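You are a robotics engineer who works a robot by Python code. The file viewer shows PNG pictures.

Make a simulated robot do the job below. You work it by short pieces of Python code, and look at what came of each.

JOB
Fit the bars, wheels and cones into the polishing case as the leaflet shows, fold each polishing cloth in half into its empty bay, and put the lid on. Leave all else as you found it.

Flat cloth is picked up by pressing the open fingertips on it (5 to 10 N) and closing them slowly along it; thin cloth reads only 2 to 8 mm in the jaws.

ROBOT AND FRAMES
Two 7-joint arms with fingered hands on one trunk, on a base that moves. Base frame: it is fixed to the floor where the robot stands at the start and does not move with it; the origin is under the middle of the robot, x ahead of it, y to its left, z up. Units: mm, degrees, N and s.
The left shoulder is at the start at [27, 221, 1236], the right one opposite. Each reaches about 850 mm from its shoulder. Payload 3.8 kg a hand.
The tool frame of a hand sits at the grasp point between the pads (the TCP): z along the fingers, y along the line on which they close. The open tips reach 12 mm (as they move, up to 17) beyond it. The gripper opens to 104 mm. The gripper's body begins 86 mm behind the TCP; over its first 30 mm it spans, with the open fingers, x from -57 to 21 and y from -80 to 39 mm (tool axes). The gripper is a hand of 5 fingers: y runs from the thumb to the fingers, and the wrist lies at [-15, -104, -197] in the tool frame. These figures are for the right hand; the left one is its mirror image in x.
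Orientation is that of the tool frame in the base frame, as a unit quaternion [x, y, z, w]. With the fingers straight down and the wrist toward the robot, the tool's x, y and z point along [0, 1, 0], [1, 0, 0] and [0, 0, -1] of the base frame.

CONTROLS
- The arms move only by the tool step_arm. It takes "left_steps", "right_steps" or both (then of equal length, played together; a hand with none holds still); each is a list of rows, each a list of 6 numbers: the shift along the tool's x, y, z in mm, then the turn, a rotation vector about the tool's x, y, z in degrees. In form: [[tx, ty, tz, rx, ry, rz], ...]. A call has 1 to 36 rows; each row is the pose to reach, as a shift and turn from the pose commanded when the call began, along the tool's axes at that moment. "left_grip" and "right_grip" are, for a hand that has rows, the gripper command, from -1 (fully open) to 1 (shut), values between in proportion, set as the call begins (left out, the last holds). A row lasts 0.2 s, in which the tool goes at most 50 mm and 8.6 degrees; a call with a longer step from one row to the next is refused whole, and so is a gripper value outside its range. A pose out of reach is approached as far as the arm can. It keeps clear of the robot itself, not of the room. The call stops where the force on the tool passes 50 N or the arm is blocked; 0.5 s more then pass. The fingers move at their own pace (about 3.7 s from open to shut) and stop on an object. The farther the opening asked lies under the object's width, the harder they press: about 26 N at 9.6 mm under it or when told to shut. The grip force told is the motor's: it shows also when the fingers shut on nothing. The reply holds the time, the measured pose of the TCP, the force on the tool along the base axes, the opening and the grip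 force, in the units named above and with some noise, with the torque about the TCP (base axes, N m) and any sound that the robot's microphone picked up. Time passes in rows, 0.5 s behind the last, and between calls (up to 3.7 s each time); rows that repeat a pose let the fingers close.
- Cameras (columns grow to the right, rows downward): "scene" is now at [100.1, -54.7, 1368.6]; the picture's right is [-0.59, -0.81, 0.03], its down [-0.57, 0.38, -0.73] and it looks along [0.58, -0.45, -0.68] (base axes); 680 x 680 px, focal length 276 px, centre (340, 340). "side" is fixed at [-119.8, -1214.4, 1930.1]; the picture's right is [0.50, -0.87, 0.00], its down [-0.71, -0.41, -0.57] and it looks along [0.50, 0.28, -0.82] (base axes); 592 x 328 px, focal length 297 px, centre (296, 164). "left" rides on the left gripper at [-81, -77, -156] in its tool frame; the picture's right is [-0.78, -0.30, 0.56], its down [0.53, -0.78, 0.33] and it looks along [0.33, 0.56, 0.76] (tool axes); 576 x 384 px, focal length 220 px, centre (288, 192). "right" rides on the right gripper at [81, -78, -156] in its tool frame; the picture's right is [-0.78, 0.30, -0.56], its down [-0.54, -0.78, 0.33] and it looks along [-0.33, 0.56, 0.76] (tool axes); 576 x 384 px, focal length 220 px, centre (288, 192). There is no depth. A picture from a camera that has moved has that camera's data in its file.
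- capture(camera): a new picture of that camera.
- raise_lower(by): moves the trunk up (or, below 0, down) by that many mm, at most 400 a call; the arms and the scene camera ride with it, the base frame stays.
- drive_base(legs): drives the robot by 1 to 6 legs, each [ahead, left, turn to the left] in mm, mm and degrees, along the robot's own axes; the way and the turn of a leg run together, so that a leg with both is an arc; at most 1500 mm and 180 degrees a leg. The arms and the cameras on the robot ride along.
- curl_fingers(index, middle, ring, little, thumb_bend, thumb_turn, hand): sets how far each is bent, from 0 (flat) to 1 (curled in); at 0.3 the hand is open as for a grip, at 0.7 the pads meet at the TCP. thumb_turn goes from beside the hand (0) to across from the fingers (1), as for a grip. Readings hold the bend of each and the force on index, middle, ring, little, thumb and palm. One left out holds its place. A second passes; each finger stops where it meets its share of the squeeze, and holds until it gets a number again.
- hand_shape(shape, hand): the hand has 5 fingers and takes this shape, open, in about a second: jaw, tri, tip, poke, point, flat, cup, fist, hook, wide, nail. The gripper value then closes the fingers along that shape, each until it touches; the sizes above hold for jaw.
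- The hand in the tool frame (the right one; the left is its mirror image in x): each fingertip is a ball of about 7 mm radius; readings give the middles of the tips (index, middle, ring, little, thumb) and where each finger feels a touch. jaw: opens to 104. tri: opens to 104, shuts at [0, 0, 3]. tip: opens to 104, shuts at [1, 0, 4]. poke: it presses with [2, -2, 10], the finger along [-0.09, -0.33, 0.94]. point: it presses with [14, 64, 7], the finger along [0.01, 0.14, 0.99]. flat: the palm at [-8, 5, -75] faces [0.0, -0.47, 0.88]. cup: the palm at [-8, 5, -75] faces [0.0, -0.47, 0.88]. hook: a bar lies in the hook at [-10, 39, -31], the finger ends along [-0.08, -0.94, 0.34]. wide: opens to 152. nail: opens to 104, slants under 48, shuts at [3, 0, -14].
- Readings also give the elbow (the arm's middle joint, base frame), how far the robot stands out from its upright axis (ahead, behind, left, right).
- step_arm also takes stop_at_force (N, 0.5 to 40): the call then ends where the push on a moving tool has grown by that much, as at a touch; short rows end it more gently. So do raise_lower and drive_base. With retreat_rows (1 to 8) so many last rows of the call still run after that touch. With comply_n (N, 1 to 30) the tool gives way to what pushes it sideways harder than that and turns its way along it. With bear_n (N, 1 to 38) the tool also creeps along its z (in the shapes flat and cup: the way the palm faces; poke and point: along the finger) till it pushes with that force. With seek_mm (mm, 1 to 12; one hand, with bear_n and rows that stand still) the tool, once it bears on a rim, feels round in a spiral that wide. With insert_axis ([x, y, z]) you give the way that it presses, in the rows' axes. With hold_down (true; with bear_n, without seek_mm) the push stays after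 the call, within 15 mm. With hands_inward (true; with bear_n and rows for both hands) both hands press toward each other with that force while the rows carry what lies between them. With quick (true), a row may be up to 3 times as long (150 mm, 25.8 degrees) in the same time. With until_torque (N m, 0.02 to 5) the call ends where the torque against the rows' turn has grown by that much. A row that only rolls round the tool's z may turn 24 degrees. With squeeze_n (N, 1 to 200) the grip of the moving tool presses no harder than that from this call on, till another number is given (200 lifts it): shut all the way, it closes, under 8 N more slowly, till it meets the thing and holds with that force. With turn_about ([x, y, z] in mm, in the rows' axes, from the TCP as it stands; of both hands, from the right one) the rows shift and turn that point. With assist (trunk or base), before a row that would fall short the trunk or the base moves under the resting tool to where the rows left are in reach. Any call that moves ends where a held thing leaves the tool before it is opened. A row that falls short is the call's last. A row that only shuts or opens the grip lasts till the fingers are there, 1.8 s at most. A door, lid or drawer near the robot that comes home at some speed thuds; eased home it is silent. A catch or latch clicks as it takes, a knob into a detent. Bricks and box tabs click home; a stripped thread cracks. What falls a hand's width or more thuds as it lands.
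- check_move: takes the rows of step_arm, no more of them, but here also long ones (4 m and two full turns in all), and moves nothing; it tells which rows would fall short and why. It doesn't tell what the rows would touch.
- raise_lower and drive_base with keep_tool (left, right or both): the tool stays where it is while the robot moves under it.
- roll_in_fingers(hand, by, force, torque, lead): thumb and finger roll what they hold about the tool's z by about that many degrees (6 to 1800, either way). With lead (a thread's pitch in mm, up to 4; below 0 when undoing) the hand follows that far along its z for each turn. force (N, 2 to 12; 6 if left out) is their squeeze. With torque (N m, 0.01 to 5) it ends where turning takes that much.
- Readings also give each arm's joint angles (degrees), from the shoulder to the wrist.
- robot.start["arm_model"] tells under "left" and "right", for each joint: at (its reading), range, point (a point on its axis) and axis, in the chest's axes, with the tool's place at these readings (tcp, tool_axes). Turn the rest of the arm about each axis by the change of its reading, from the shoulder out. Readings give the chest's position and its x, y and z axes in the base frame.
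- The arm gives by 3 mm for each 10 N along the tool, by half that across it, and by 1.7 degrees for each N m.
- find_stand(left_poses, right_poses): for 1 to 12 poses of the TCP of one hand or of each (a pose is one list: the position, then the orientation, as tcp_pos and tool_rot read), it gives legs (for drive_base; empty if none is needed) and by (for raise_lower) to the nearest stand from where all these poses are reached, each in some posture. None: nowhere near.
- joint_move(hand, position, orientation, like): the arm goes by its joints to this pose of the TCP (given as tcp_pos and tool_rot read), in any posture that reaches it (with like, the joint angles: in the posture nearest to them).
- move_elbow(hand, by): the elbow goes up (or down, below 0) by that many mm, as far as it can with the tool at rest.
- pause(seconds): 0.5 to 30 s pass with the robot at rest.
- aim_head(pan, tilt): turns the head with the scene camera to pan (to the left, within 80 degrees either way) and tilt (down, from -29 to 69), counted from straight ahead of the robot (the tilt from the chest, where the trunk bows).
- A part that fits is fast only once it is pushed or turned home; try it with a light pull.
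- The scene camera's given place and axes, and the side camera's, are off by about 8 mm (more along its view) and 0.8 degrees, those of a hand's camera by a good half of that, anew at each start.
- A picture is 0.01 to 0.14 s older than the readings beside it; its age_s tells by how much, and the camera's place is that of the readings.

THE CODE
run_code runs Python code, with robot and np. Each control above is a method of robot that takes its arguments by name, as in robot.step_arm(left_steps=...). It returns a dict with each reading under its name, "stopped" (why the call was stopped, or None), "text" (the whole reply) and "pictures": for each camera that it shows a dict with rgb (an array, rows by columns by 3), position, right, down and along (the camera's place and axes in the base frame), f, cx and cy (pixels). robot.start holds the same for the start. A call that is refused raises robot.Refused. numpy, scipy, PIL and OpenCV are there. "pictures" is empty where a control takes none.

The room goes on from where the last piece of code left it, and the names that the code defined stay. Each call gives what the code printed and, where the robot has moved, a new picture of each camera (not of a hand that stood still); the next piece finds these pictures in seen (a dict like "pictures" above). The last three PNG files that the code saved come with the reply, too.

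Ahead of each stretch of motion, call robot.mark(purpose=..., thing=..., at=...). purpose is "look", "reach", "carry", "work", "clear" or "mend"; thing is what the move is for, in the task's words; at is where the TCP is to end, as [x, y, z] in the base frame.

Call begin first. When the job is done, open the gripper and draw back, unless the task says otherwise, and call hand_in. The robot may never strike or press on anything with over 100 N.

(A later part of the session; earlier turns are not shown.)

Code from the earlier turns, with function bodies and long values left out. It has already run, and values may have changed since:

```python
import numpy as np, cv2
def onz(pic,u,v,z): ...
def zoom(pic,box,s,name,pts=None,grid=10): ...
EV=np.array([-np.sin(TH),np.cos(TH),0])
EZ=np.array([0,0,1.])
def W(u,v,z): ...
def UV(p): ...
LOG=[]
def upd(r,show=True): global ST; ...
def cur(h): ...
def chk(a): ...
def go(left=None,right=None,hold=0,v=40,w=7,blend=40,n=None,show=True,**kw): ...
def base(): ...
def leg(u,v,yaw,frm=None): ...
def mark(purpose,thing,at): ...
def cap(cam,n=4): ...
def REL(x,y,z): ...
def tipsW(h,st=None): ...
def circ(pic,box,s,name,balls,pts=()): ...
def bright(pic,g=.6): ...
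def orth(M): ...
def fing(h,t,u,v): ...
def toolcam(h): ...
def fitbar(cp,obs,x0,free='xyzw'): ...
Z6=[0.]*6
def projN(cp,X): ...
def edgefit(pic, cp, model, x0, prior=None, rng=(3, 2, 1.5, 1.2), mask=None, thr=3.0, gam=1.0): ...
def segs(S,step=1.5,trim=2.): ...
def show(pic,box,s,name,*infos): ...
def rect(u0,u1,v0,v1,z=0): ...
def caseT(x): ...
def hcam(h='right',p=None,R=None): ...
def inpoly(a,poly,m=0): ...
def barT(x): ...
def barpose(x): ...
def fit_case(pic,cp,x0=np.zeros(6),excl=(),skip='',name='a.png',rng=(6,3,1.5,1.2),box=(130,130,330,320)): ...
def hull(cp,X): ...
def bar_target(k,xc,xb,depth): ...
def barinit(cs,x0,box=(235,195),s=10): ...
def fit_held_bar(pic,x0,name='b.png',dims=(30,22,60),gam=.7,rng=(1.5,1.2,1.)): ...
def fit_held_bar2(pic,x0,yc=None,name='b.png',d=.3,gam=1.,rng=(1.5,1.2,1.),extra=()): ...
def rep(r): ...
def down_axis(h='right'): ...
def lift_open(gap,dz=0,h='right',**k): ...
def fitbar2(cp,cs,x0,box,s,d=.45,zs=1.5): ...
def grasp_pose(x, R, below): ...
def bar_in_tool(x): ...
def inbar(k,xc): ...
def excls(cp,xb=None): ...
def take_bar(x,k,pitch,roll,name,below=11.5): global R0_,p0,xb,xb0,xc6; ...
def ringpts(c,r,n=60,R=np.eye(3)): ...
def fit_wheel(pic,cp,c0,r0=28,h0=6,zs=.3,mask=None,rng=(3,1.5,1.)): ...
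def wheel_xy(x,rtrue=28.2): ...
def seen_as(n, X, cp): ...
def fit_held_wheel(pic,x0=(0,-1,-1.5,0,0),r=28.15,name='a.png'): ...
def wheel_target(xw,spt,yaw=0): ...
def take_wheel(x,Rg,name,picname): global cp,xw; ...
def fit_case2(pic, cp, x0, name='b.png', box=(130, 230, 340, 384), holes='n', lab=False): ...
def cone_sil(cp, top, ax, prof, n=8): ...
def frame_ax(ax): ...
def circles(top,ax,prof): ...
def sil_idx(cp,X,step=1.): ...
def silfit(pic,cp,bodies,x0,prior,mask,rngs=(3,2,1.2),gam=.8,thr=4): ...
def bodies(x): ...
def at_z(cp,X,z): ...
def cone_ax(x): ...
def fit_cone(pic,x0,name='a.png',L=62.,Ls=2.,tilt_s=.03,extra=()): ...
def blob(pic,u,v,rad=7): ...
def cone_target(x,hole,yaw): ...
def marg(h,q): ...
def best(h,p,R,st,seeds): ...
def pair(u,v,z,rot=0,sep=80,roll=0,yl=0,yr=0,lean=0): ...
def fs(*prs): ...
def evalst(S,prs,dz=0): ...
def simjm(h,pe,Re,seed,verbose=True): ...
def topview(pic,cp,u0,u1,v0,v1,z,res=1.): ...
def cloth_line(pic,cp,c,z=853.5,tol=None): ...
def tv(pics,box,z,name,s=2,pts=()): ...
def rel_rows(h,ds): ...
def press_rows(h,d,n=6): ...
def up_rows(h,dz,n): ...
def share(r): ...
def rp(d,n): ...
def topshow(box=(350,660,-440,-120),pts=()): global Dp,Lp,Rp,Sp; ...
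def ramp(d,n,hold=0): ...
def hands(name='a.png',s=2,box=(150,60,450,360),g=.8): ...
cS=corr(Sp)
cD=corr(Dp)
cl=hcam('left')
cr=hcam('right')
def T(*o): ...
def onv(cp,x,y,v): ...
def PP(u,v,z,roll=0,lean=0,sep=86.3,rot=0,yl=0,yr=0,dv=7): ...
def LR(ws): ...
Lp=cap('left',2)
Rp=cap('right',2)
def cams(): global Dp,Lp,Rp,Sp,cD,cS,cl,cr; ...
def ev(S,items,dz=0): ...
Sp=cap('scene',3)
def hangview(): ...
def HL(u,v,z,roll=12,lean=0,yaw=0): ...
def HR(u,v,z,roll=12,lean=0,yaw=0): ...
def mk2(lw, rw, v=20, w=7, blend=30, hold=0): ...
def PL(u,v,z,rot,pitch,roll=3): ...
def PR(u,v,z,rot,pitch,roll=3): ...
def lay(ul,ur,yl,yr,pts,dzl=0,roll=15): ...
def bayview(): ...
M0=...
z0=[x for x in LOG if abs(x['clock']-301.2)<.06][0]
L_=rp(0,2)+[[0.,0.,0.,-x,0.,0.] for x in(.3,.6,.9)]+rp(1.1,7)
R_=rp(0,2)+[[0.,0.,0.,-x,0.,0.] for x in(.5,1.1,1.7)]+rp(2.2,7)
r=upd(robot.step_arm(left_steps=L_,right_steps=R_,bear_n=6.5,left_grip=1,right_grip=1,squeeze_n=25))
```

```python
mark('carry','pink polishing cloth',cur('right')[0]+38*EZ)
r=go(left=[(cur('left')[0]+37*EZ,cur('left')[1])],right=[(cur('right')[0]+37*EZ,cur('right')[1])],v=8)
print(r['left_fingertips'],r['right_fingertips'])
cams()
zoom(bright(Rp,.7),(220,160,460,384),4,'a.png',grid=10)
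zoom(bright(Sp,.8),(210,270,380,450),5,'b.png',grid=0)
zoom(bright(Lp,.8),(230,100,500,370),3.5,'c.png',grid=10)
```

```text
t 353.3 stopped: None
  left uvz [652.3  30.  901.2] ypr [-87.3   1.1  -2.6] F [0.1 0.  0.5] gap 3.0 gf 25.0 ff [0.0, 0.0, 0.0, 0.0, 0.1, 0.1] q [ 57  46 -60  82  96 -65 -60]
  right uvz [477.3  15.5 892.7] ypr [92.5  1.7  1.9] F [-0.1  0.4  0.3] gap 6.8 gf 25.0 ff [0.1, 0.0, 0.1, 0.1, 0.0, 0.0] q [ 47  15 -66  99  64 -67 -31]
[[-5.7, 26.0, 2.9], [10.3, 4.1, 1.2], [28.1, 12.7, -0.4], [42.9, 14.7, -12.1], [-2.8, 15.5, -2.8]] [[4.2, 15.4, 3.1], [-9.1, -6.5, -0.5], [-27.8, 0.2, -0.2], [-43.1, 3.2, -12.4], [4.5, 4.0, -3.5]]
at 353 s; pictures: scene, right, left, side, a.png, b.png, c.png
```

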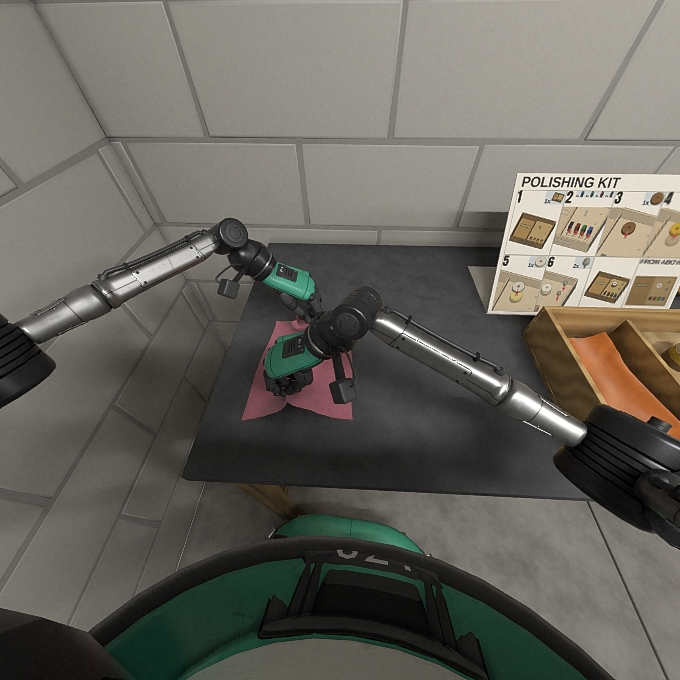

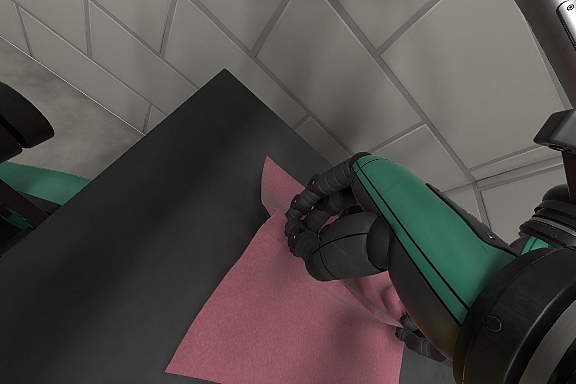

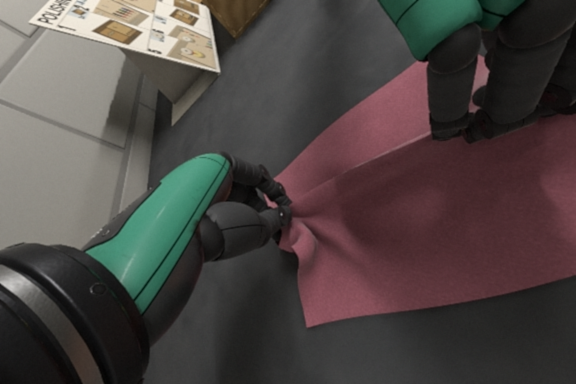

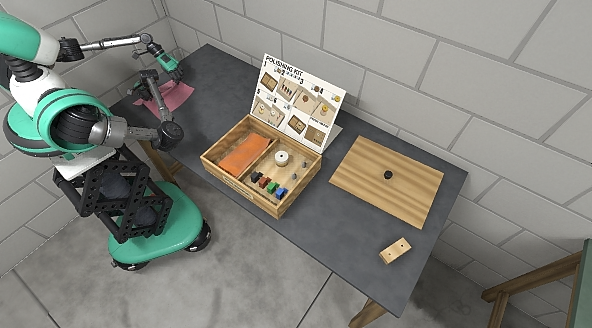

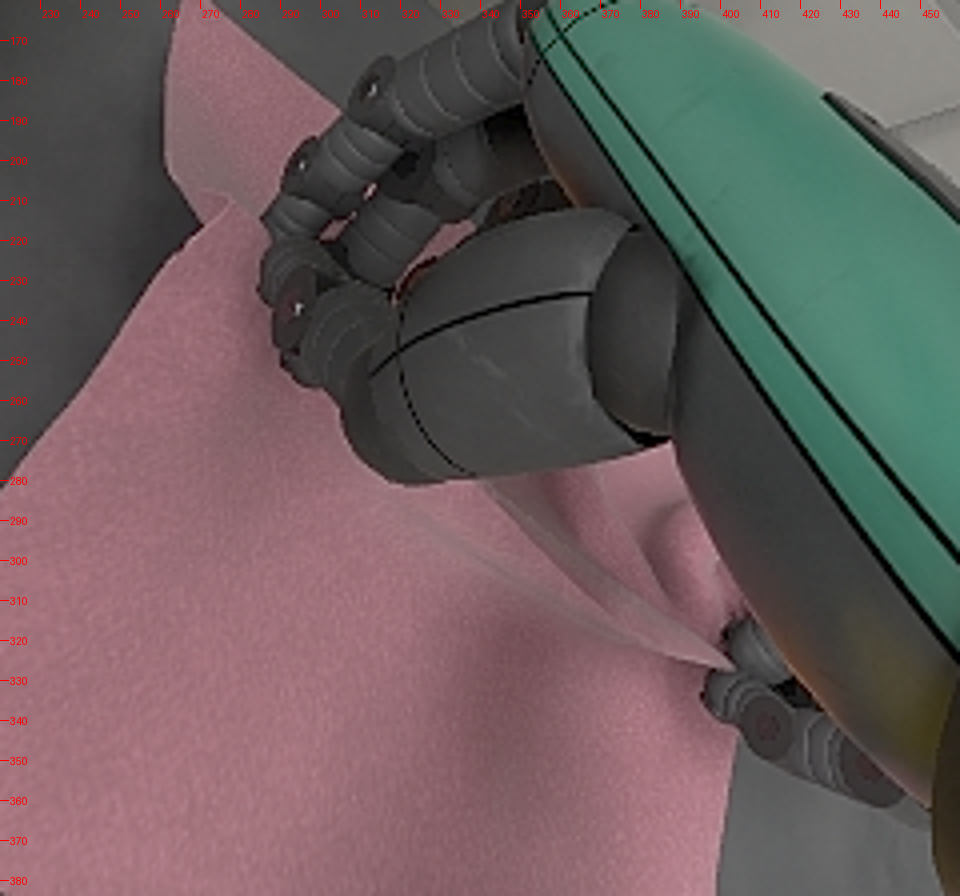

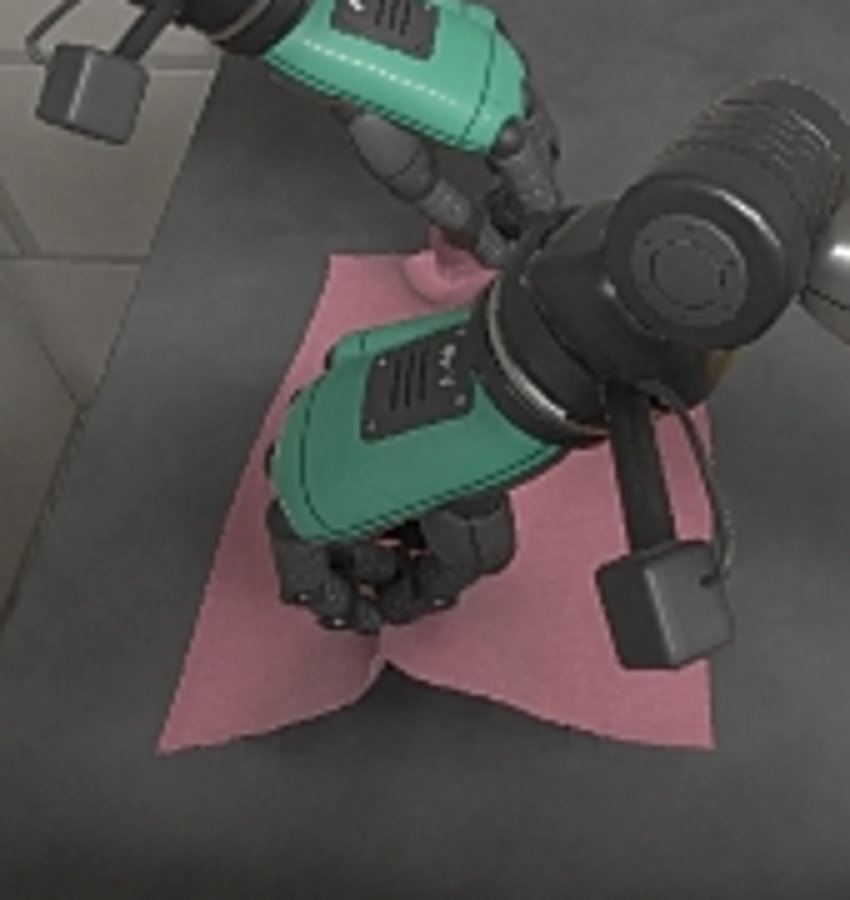

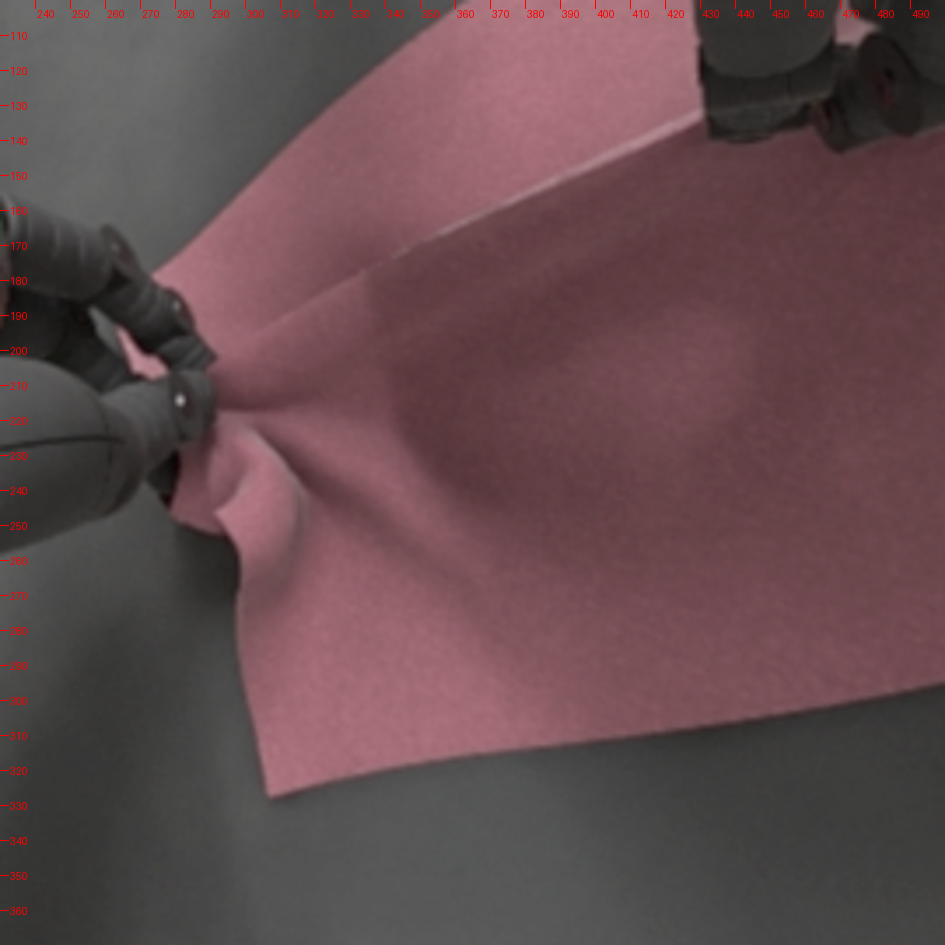

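```python
lw=[HL(651,30,990,4,yaw=1),HL(648,-15,1095,10)]
rw=[HR(476.5,10,988,4,yaw=1),HR(474,-45,1092,10)]
a=mk2(lw,rw,v=[16,20],blend=35); chk(a)
mark('carry','pink polishing cloth',rw[-1][0])
r=upd(robot.step_arm(**a)); print(r['left_fingertips'],r['right_fingertips'])
cams()
zoom(bright(Rp,.7),(170,170,440,360),4.4,'a.png',grid=10)
zoom(bright(Sp,.8),(250,250,390,430),5,'b.png',grid=10)
zoom(bright(Lp,.8),(240,80,576,320),3.5,'c.png',grid=10)
```

```text
14 rows: every row is in reach
left fingertips at the last pose, as now bent (base frame): [[634.0, -113.0, 1092.0], [653.0, -93.0, 1097.0], [668.0, -104.0, 1101.0], [681.0, -108.0, 1115.0], [637.0, -103.0, 1098.0]]
right fingertips at the last pose, as now bent (base frame): [[462.0, -85.0, 1082.0], [473.0, -109.0, 1087.0], [493.0, -103.0, 1090.0], [505.0, -102.0, 1105.0], [461.0, -96.0, 1089.0]]
t 356.8 stopped: None
  left uvz [ 648.2  -12.6 1095.5] ypr [-90.1   0.   -9.4] F [ 0.  -0.4  0.7] gap 3.0 gf 25.2 ff [0.0, 0.0, 0.1, 0.1, 0.1, 0.0] q [ 74  45 -55  93  95 -78 -44]
  right uvz [ 473.7  -45.3 1085.5] ypr [90.2  0.2  9.9] F [-0.5  0.1  0.3] gap 5.7 gf 25.3 ff [0.0, 0.1, 0.1, 0.0, 0.0, 0.1] q [ 61  21 -52 119  72 -86 -16]
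[[-5.7, 26.0, 2.9], [10.3, 4.1, 1.2], [28.1, 12.7, -0.4], [42.9, 14.7, -12.1], [-3.6, 15.1, -2.9]] [[5.9, 14.5, 2.7], [-9.1, -6.5, -0.5], [-28.1, 0.2, 0.0], [-43.1, 2.6, -11.5], [4.2, 5.6, -4.0]]
at 357 s; pictures: scene, right, left, side, a.png, b.png, c.png
```

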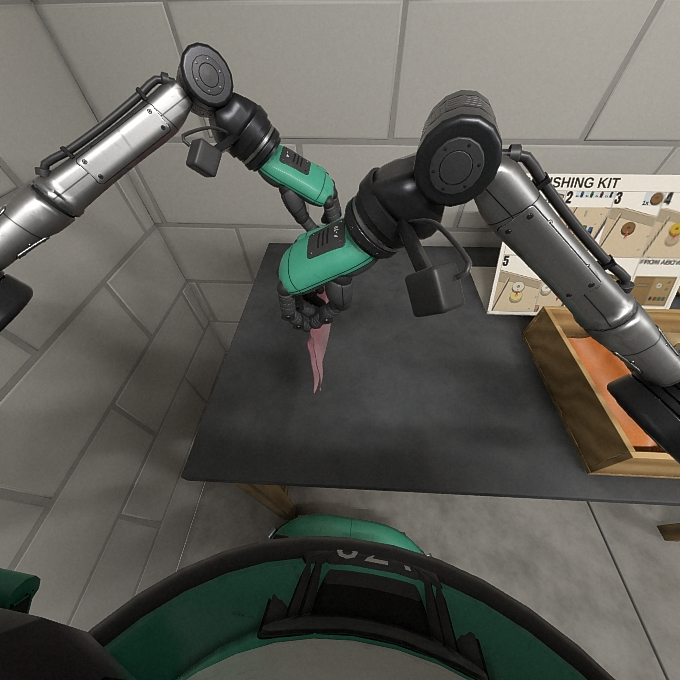

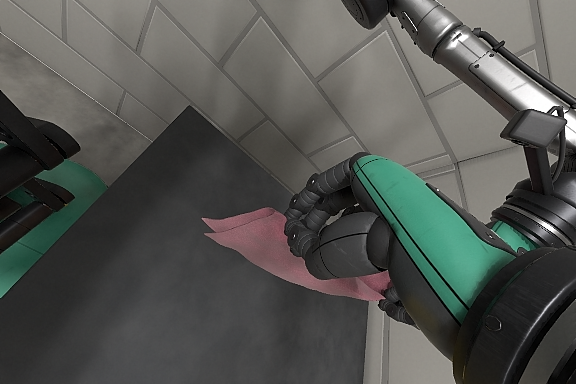

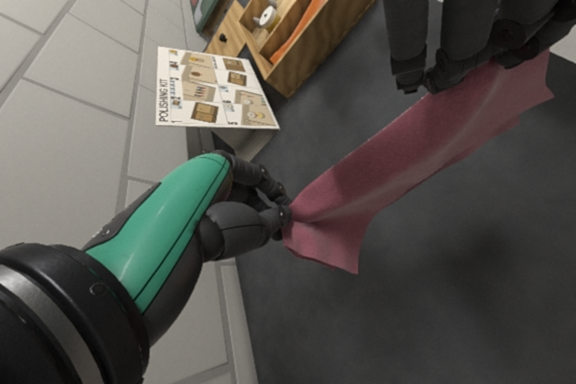

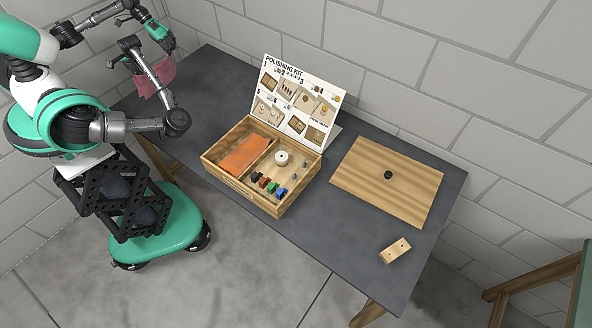

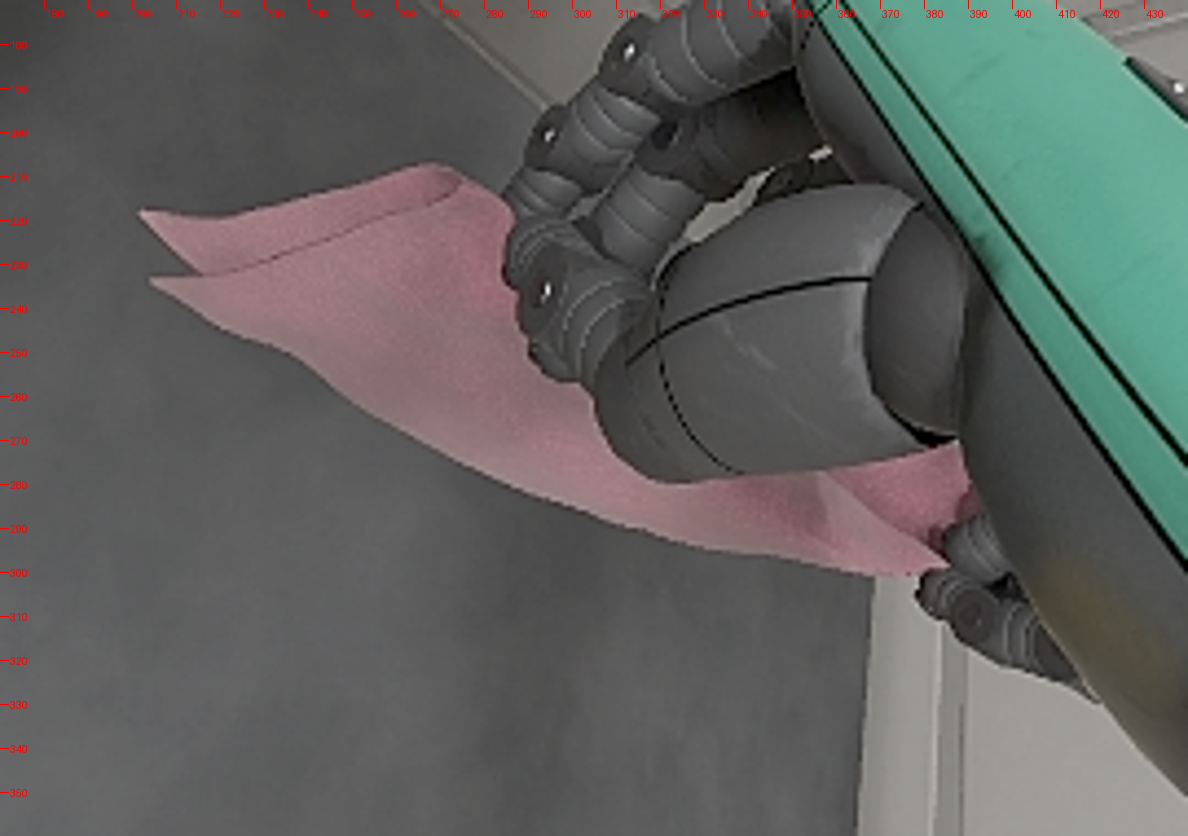

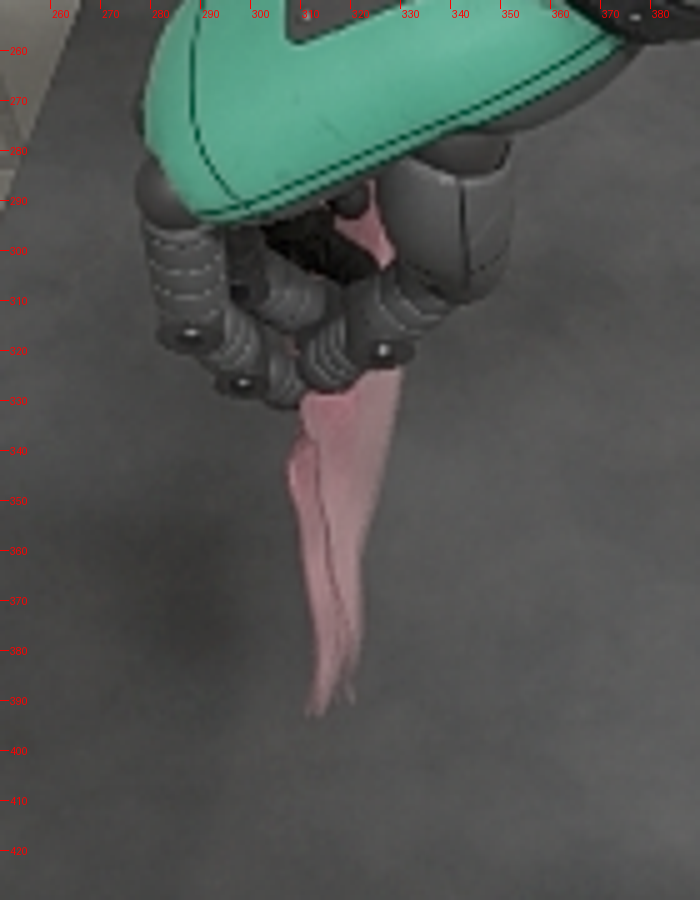

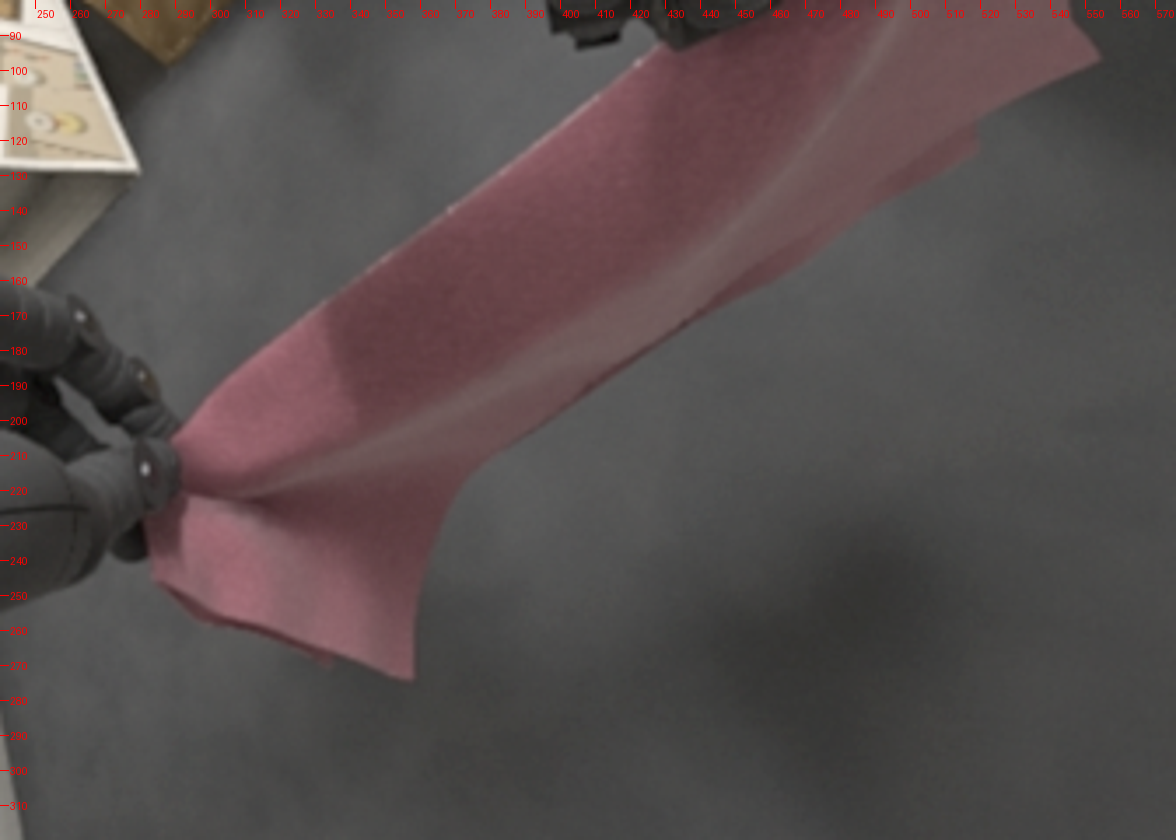

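```python
print('near left flap'); T((cl,554.5,96),(cr,201,217.5),(cS,312.5,393))
print('near right flap'); T((cl,520,122),(cr,204,233.5),(cS,319.5,390))
cl0,cr0=cl,cr
mark('carry','pink polishing cloth',W(435,-420,1088))
r=upd(robot.drive_base(legs=[leg(80,-460,-5.3)])); print(base())
cams()
zoom(bright(cap('side',8),.8),(165,85,295,200),8,'a.png',grid=10)
zoom(bright(Sp,.8),(250,250,490,450),4.5,'b.png',grid=10)
zoom(bright(Lp,.8),(240,20,576,320),3.5,'c.png',grid=10)
```

```text
near left flap
[428.3 -30.8 977.6] [1.6, 1.3, 0.8]
near right flap
[447.6 -37.2 952.4] [2.4, 1.6, 0.8]
t 360.2 stopped: None
  left uvz [ 609.6 -389.9 1095.6] ypr [-90.2  -0.1  -9.4] F [-0.1 -0.3  0.4] gap 3.0 gf 25.1 ff [0.1, 0.1, 0.0, 0.0, 0.1, 0.0] q [ 74  44 -55  93  95 -78 -45]
  right uvz [ 434.2 -422.6 1085.5] ypr [89.9  0.3  9.7] F [-0.2  0.3  0.4] gap 5.7 gf 25.1 ff [0.0, 0.0, 0.1, 0.0, 0.0, 0.0] q [ 61  21 -52 119  72 -86 -16]
[  80.1 -464.9   -5.1]
at 362 s; pictures: scene, right, left, side, a.png, b.png, c.png
```

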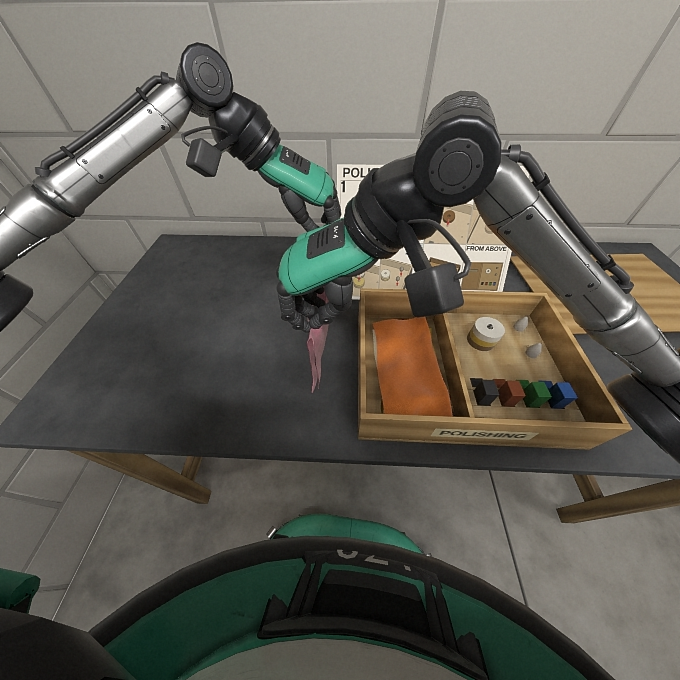

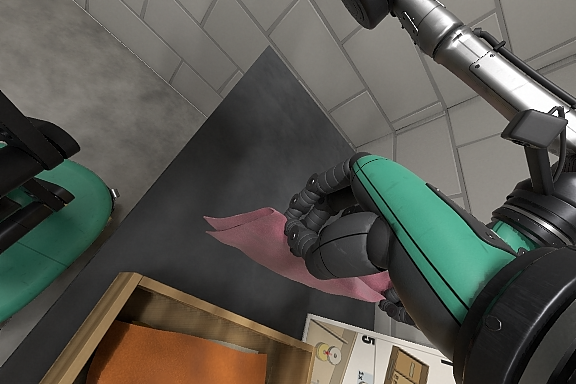

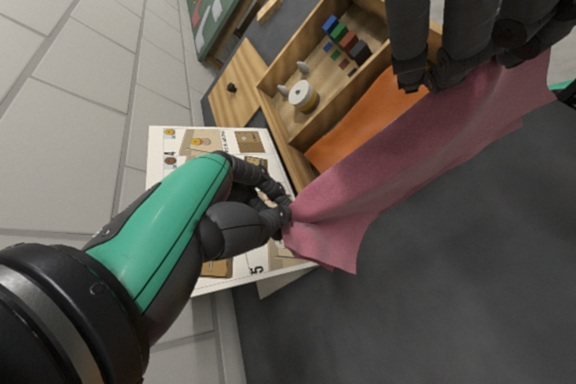

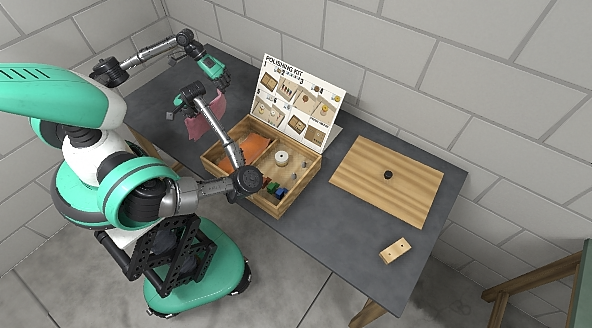

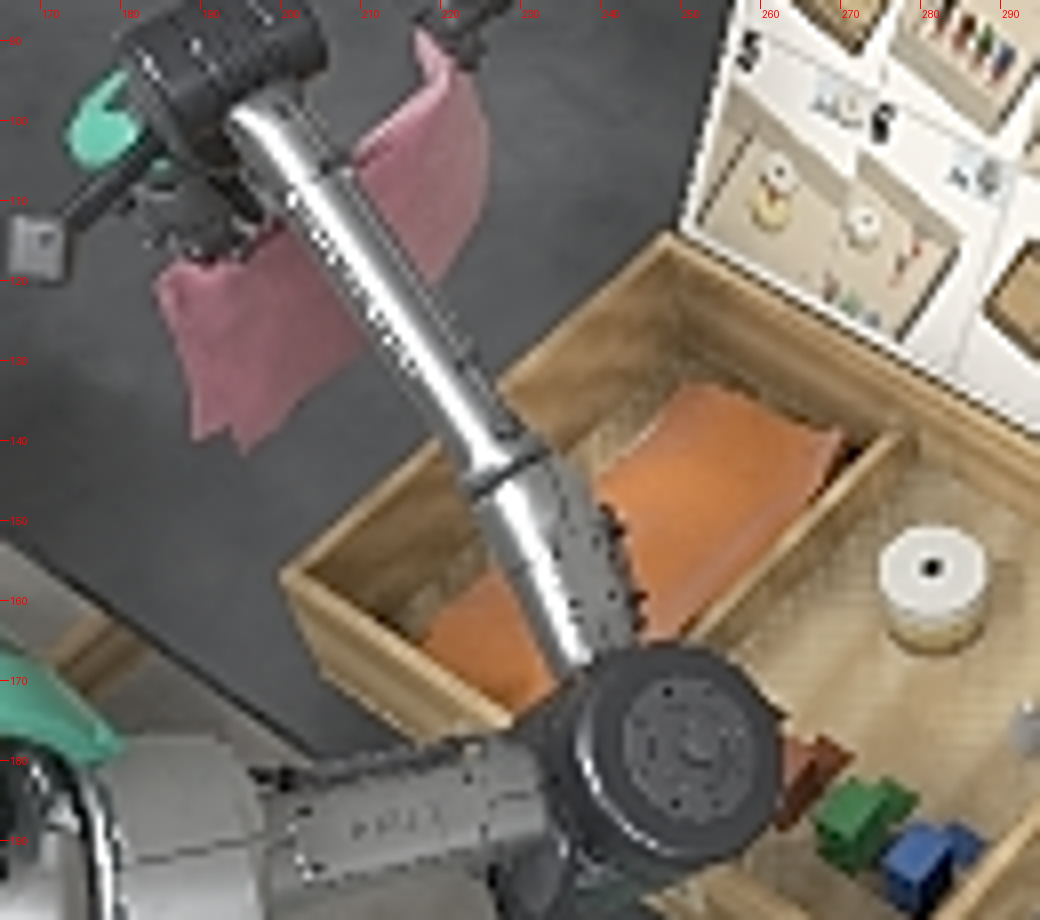

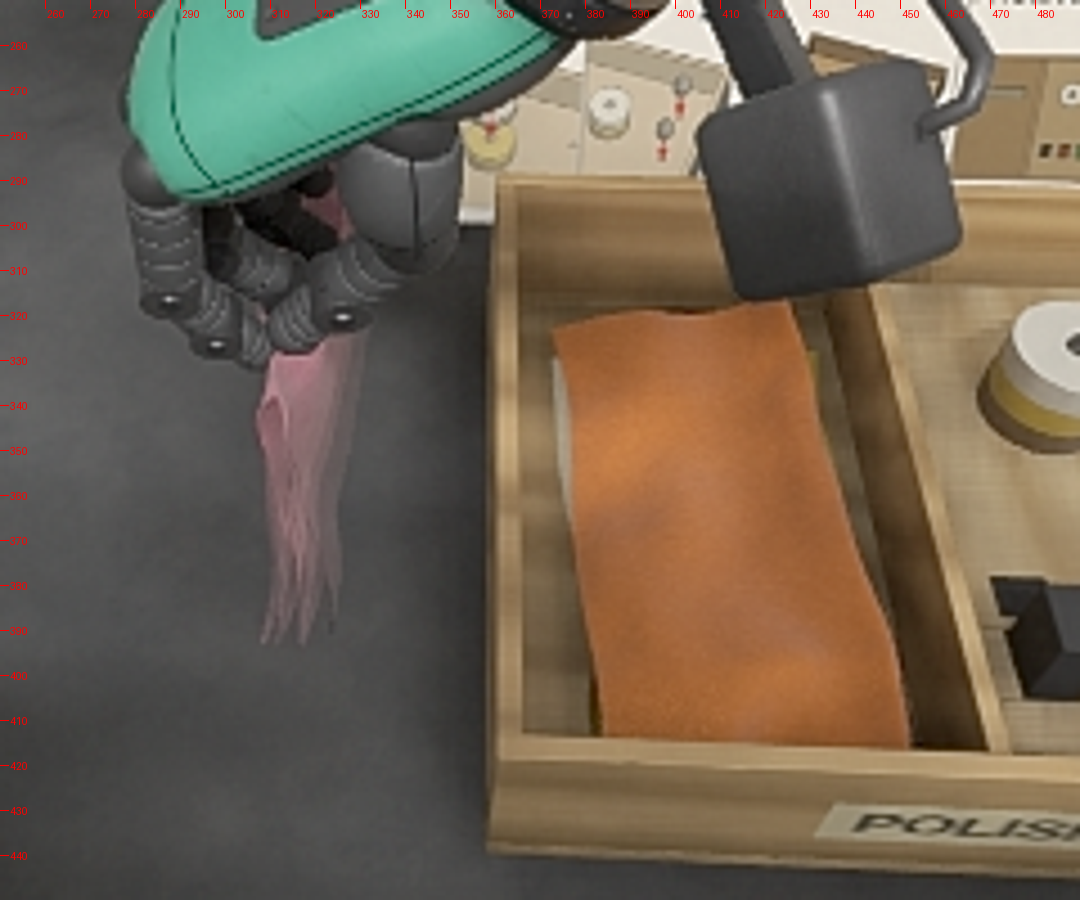

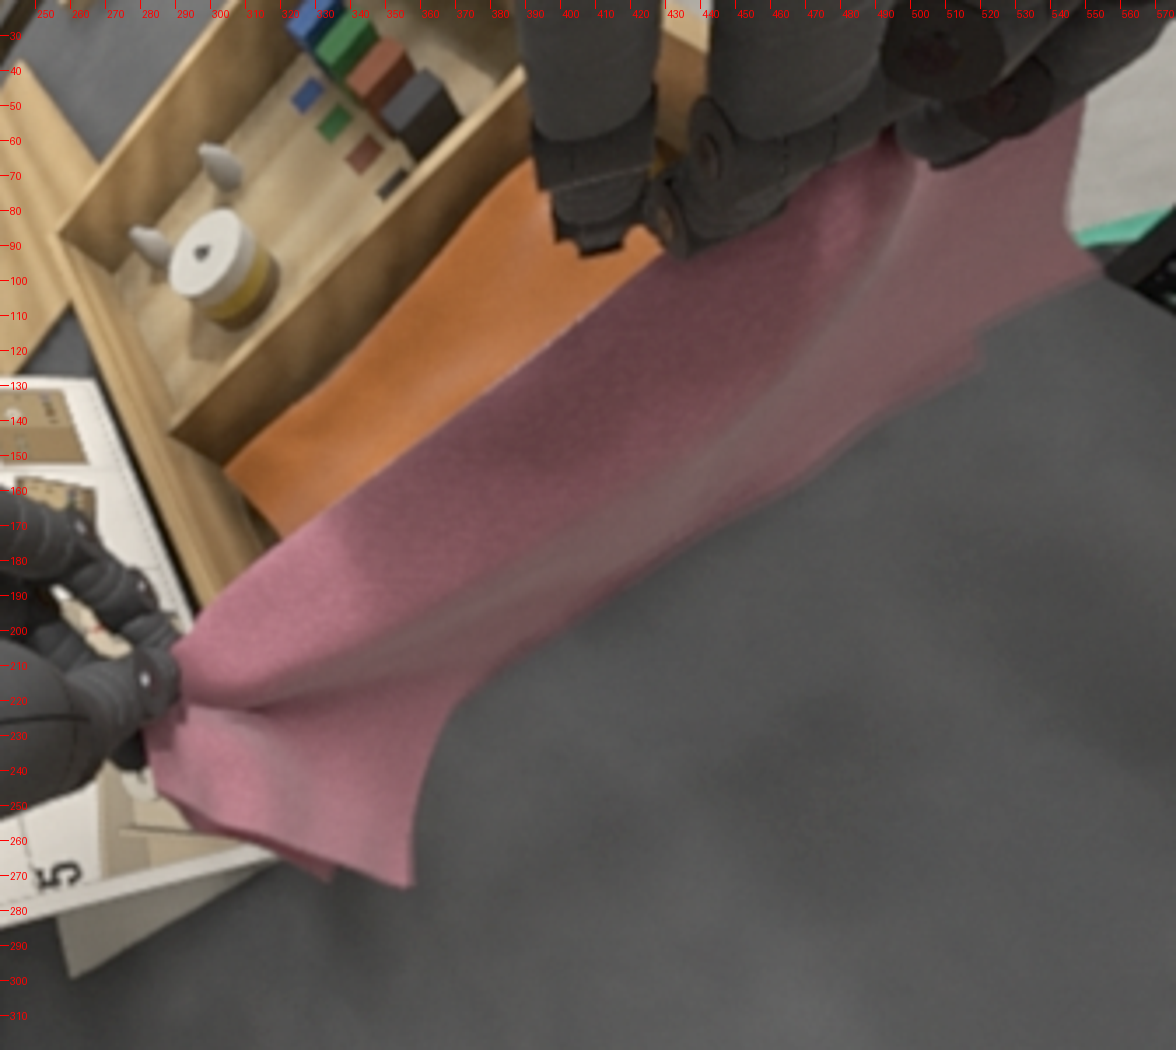

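```python
for (x,y) in [(357.5,273),(335,271),(370,220),(285,246)]:
    print((x,y),[np.round(UV(onz(cl,x,y,z))).tolist() for z in (1080,1000,985,970,955)])
print('crest far end'); T((cl,285,246),(cD,217,89))
print('orange far right'); T((cl,304,154.5),(cD,270,138.5),(cS,425.5,317))
print('orange far left'); T((cS,372.8,323),(cD,248.5,137))
print('orange near left'); T((cr,117,320.5),(cD,218,165))
```

```text
(357.5, 273) [[571.0, -337.0, 1080.0], [608.0, -349.0, 1000.0], [615.0, -352.0, 985.0], [622.0, -354.0, 970.0], [629.0, -357.0, 955.0]]
(335, 271) [[588.0, -345.0, 1080.0], [633.0, -362.0, 1000.0], [641.0, -365.0, 985.0], [650.0, -368.0, 970.0], [658.0, -372.0, 955.0]]
(370, 220) [[544.0, -364.0, 1080.0], [567.0, -391.0, 1000.0], [572.0, -396.0, 985.0], [576.0, -401.0, 970.0], [580.0, -407.0, 955.0]]
(285, 246) [[627.0, -386.0, 1080.0], [692.0, -424.0, 1000.0], [705.0, -431.0, 985.0], [717.0, -438.0, 970.0], [729.0, -445.0, 955.0]]
crest far end
[ 612.5 -380.7 1087.5] [6.6, 6.6]
orange far right
[ 642.7 -625.3  895.3] [5.9, 4.1, 7.8]
orange far left
[ 615.6 -515.2  874.9] [11.1, 11.1]
orange near left
[ 396.6 -530.   888.7] [6.9, 6.9]
at 362 s; pictures: none, as the robot has not moved
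```

```python
ptsR=[(-505,1098),(-519,1024),(-523,988),(-545,968),(-588,945),(-626,925)]
ptsL=[(-512,1098),(-526,1015),(-528,975),(-548,957),(-586,937),(-622,920)]
yw=[-8,-15,-15,-15,-15,-15]
lw=[HL(609+(-y)/3,v+19,z,15,yaw=y) for (v,z),y in zip(ptsL,yw)]; rw=[HR(436.5,v-10,z,13) for v,z in ptsR]
for l_,r_ in zip(lw,rw): print(round(np.linalg.norm((l_[0]+l_[1]@[-4.5,20.5,0]-3.5*EV-EZ)-(r_[0]+r_[1]@[5,10,0]+6*EZ)),1),end=' ')
print('now',np.linalg.norm((cur('left')[0]+cur('left')[1]@[-4.5,20.5,0]-3.5*EV-EZ)-(cur('right')[0]+cur('right')[1]@[5,10,0]+6*EZ)))
a=mk2(lw,rw,v=[18,15,11,11,12,11],blend=24); r=chk(a)
mark('carry','pink polishing cloth',rw[-1][0])
if 'every row is in reach' in r['text']:
    r=upd(robot.step_arm(**a)); bayview()
```

```text
173.2 173.5 173.7 173.5 173.3 173.2 now 175.82621765654721
28 rows: every row is in reach
left fingertips at the last pose, as now bent (base frame): [[526.0, -688.0, 915.0], [549.0, -674.0, 923.0], [560.0, -689.0, 927.0], [570.0, -696.0, 943.0], [530.0, -680.0, 922.0]]
right fingertips at the last pose, as now bent (base frame): [[357.0, -666.0, 915.0], [368.0, -690.0, 921.0], [387.0, -685.0, 926.0], [399.0, -684.0, 941.0], [356.0, -676.0, 922.0]]
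t 368.2 stopped: None
  left uvz [ 614.3 -598.7  920.5] ypr [-104.4   -3.7  -14.6] F [-0.1  0.2  0.9] gap 3.0 gf 25.2 ff [0.0, 0.1, 0.0, 0.1, 0.1, 0.0] q [ 68  10 -70  66  80 -61 -58]
  right uvz [ 437.  -635.   919.1] ypr [90.  -0.3 13.1] F [-0.2  0.5  0.2] gap 5.7 gf 24.9 ff [0.1, 0.0, 0.0, 0.0, 0.1, 0.0] q [ 26  62 -39 124  83 -61 -57]
at 368 s; pictures: scene, right, left, side, c.png, a.png, b.png
```

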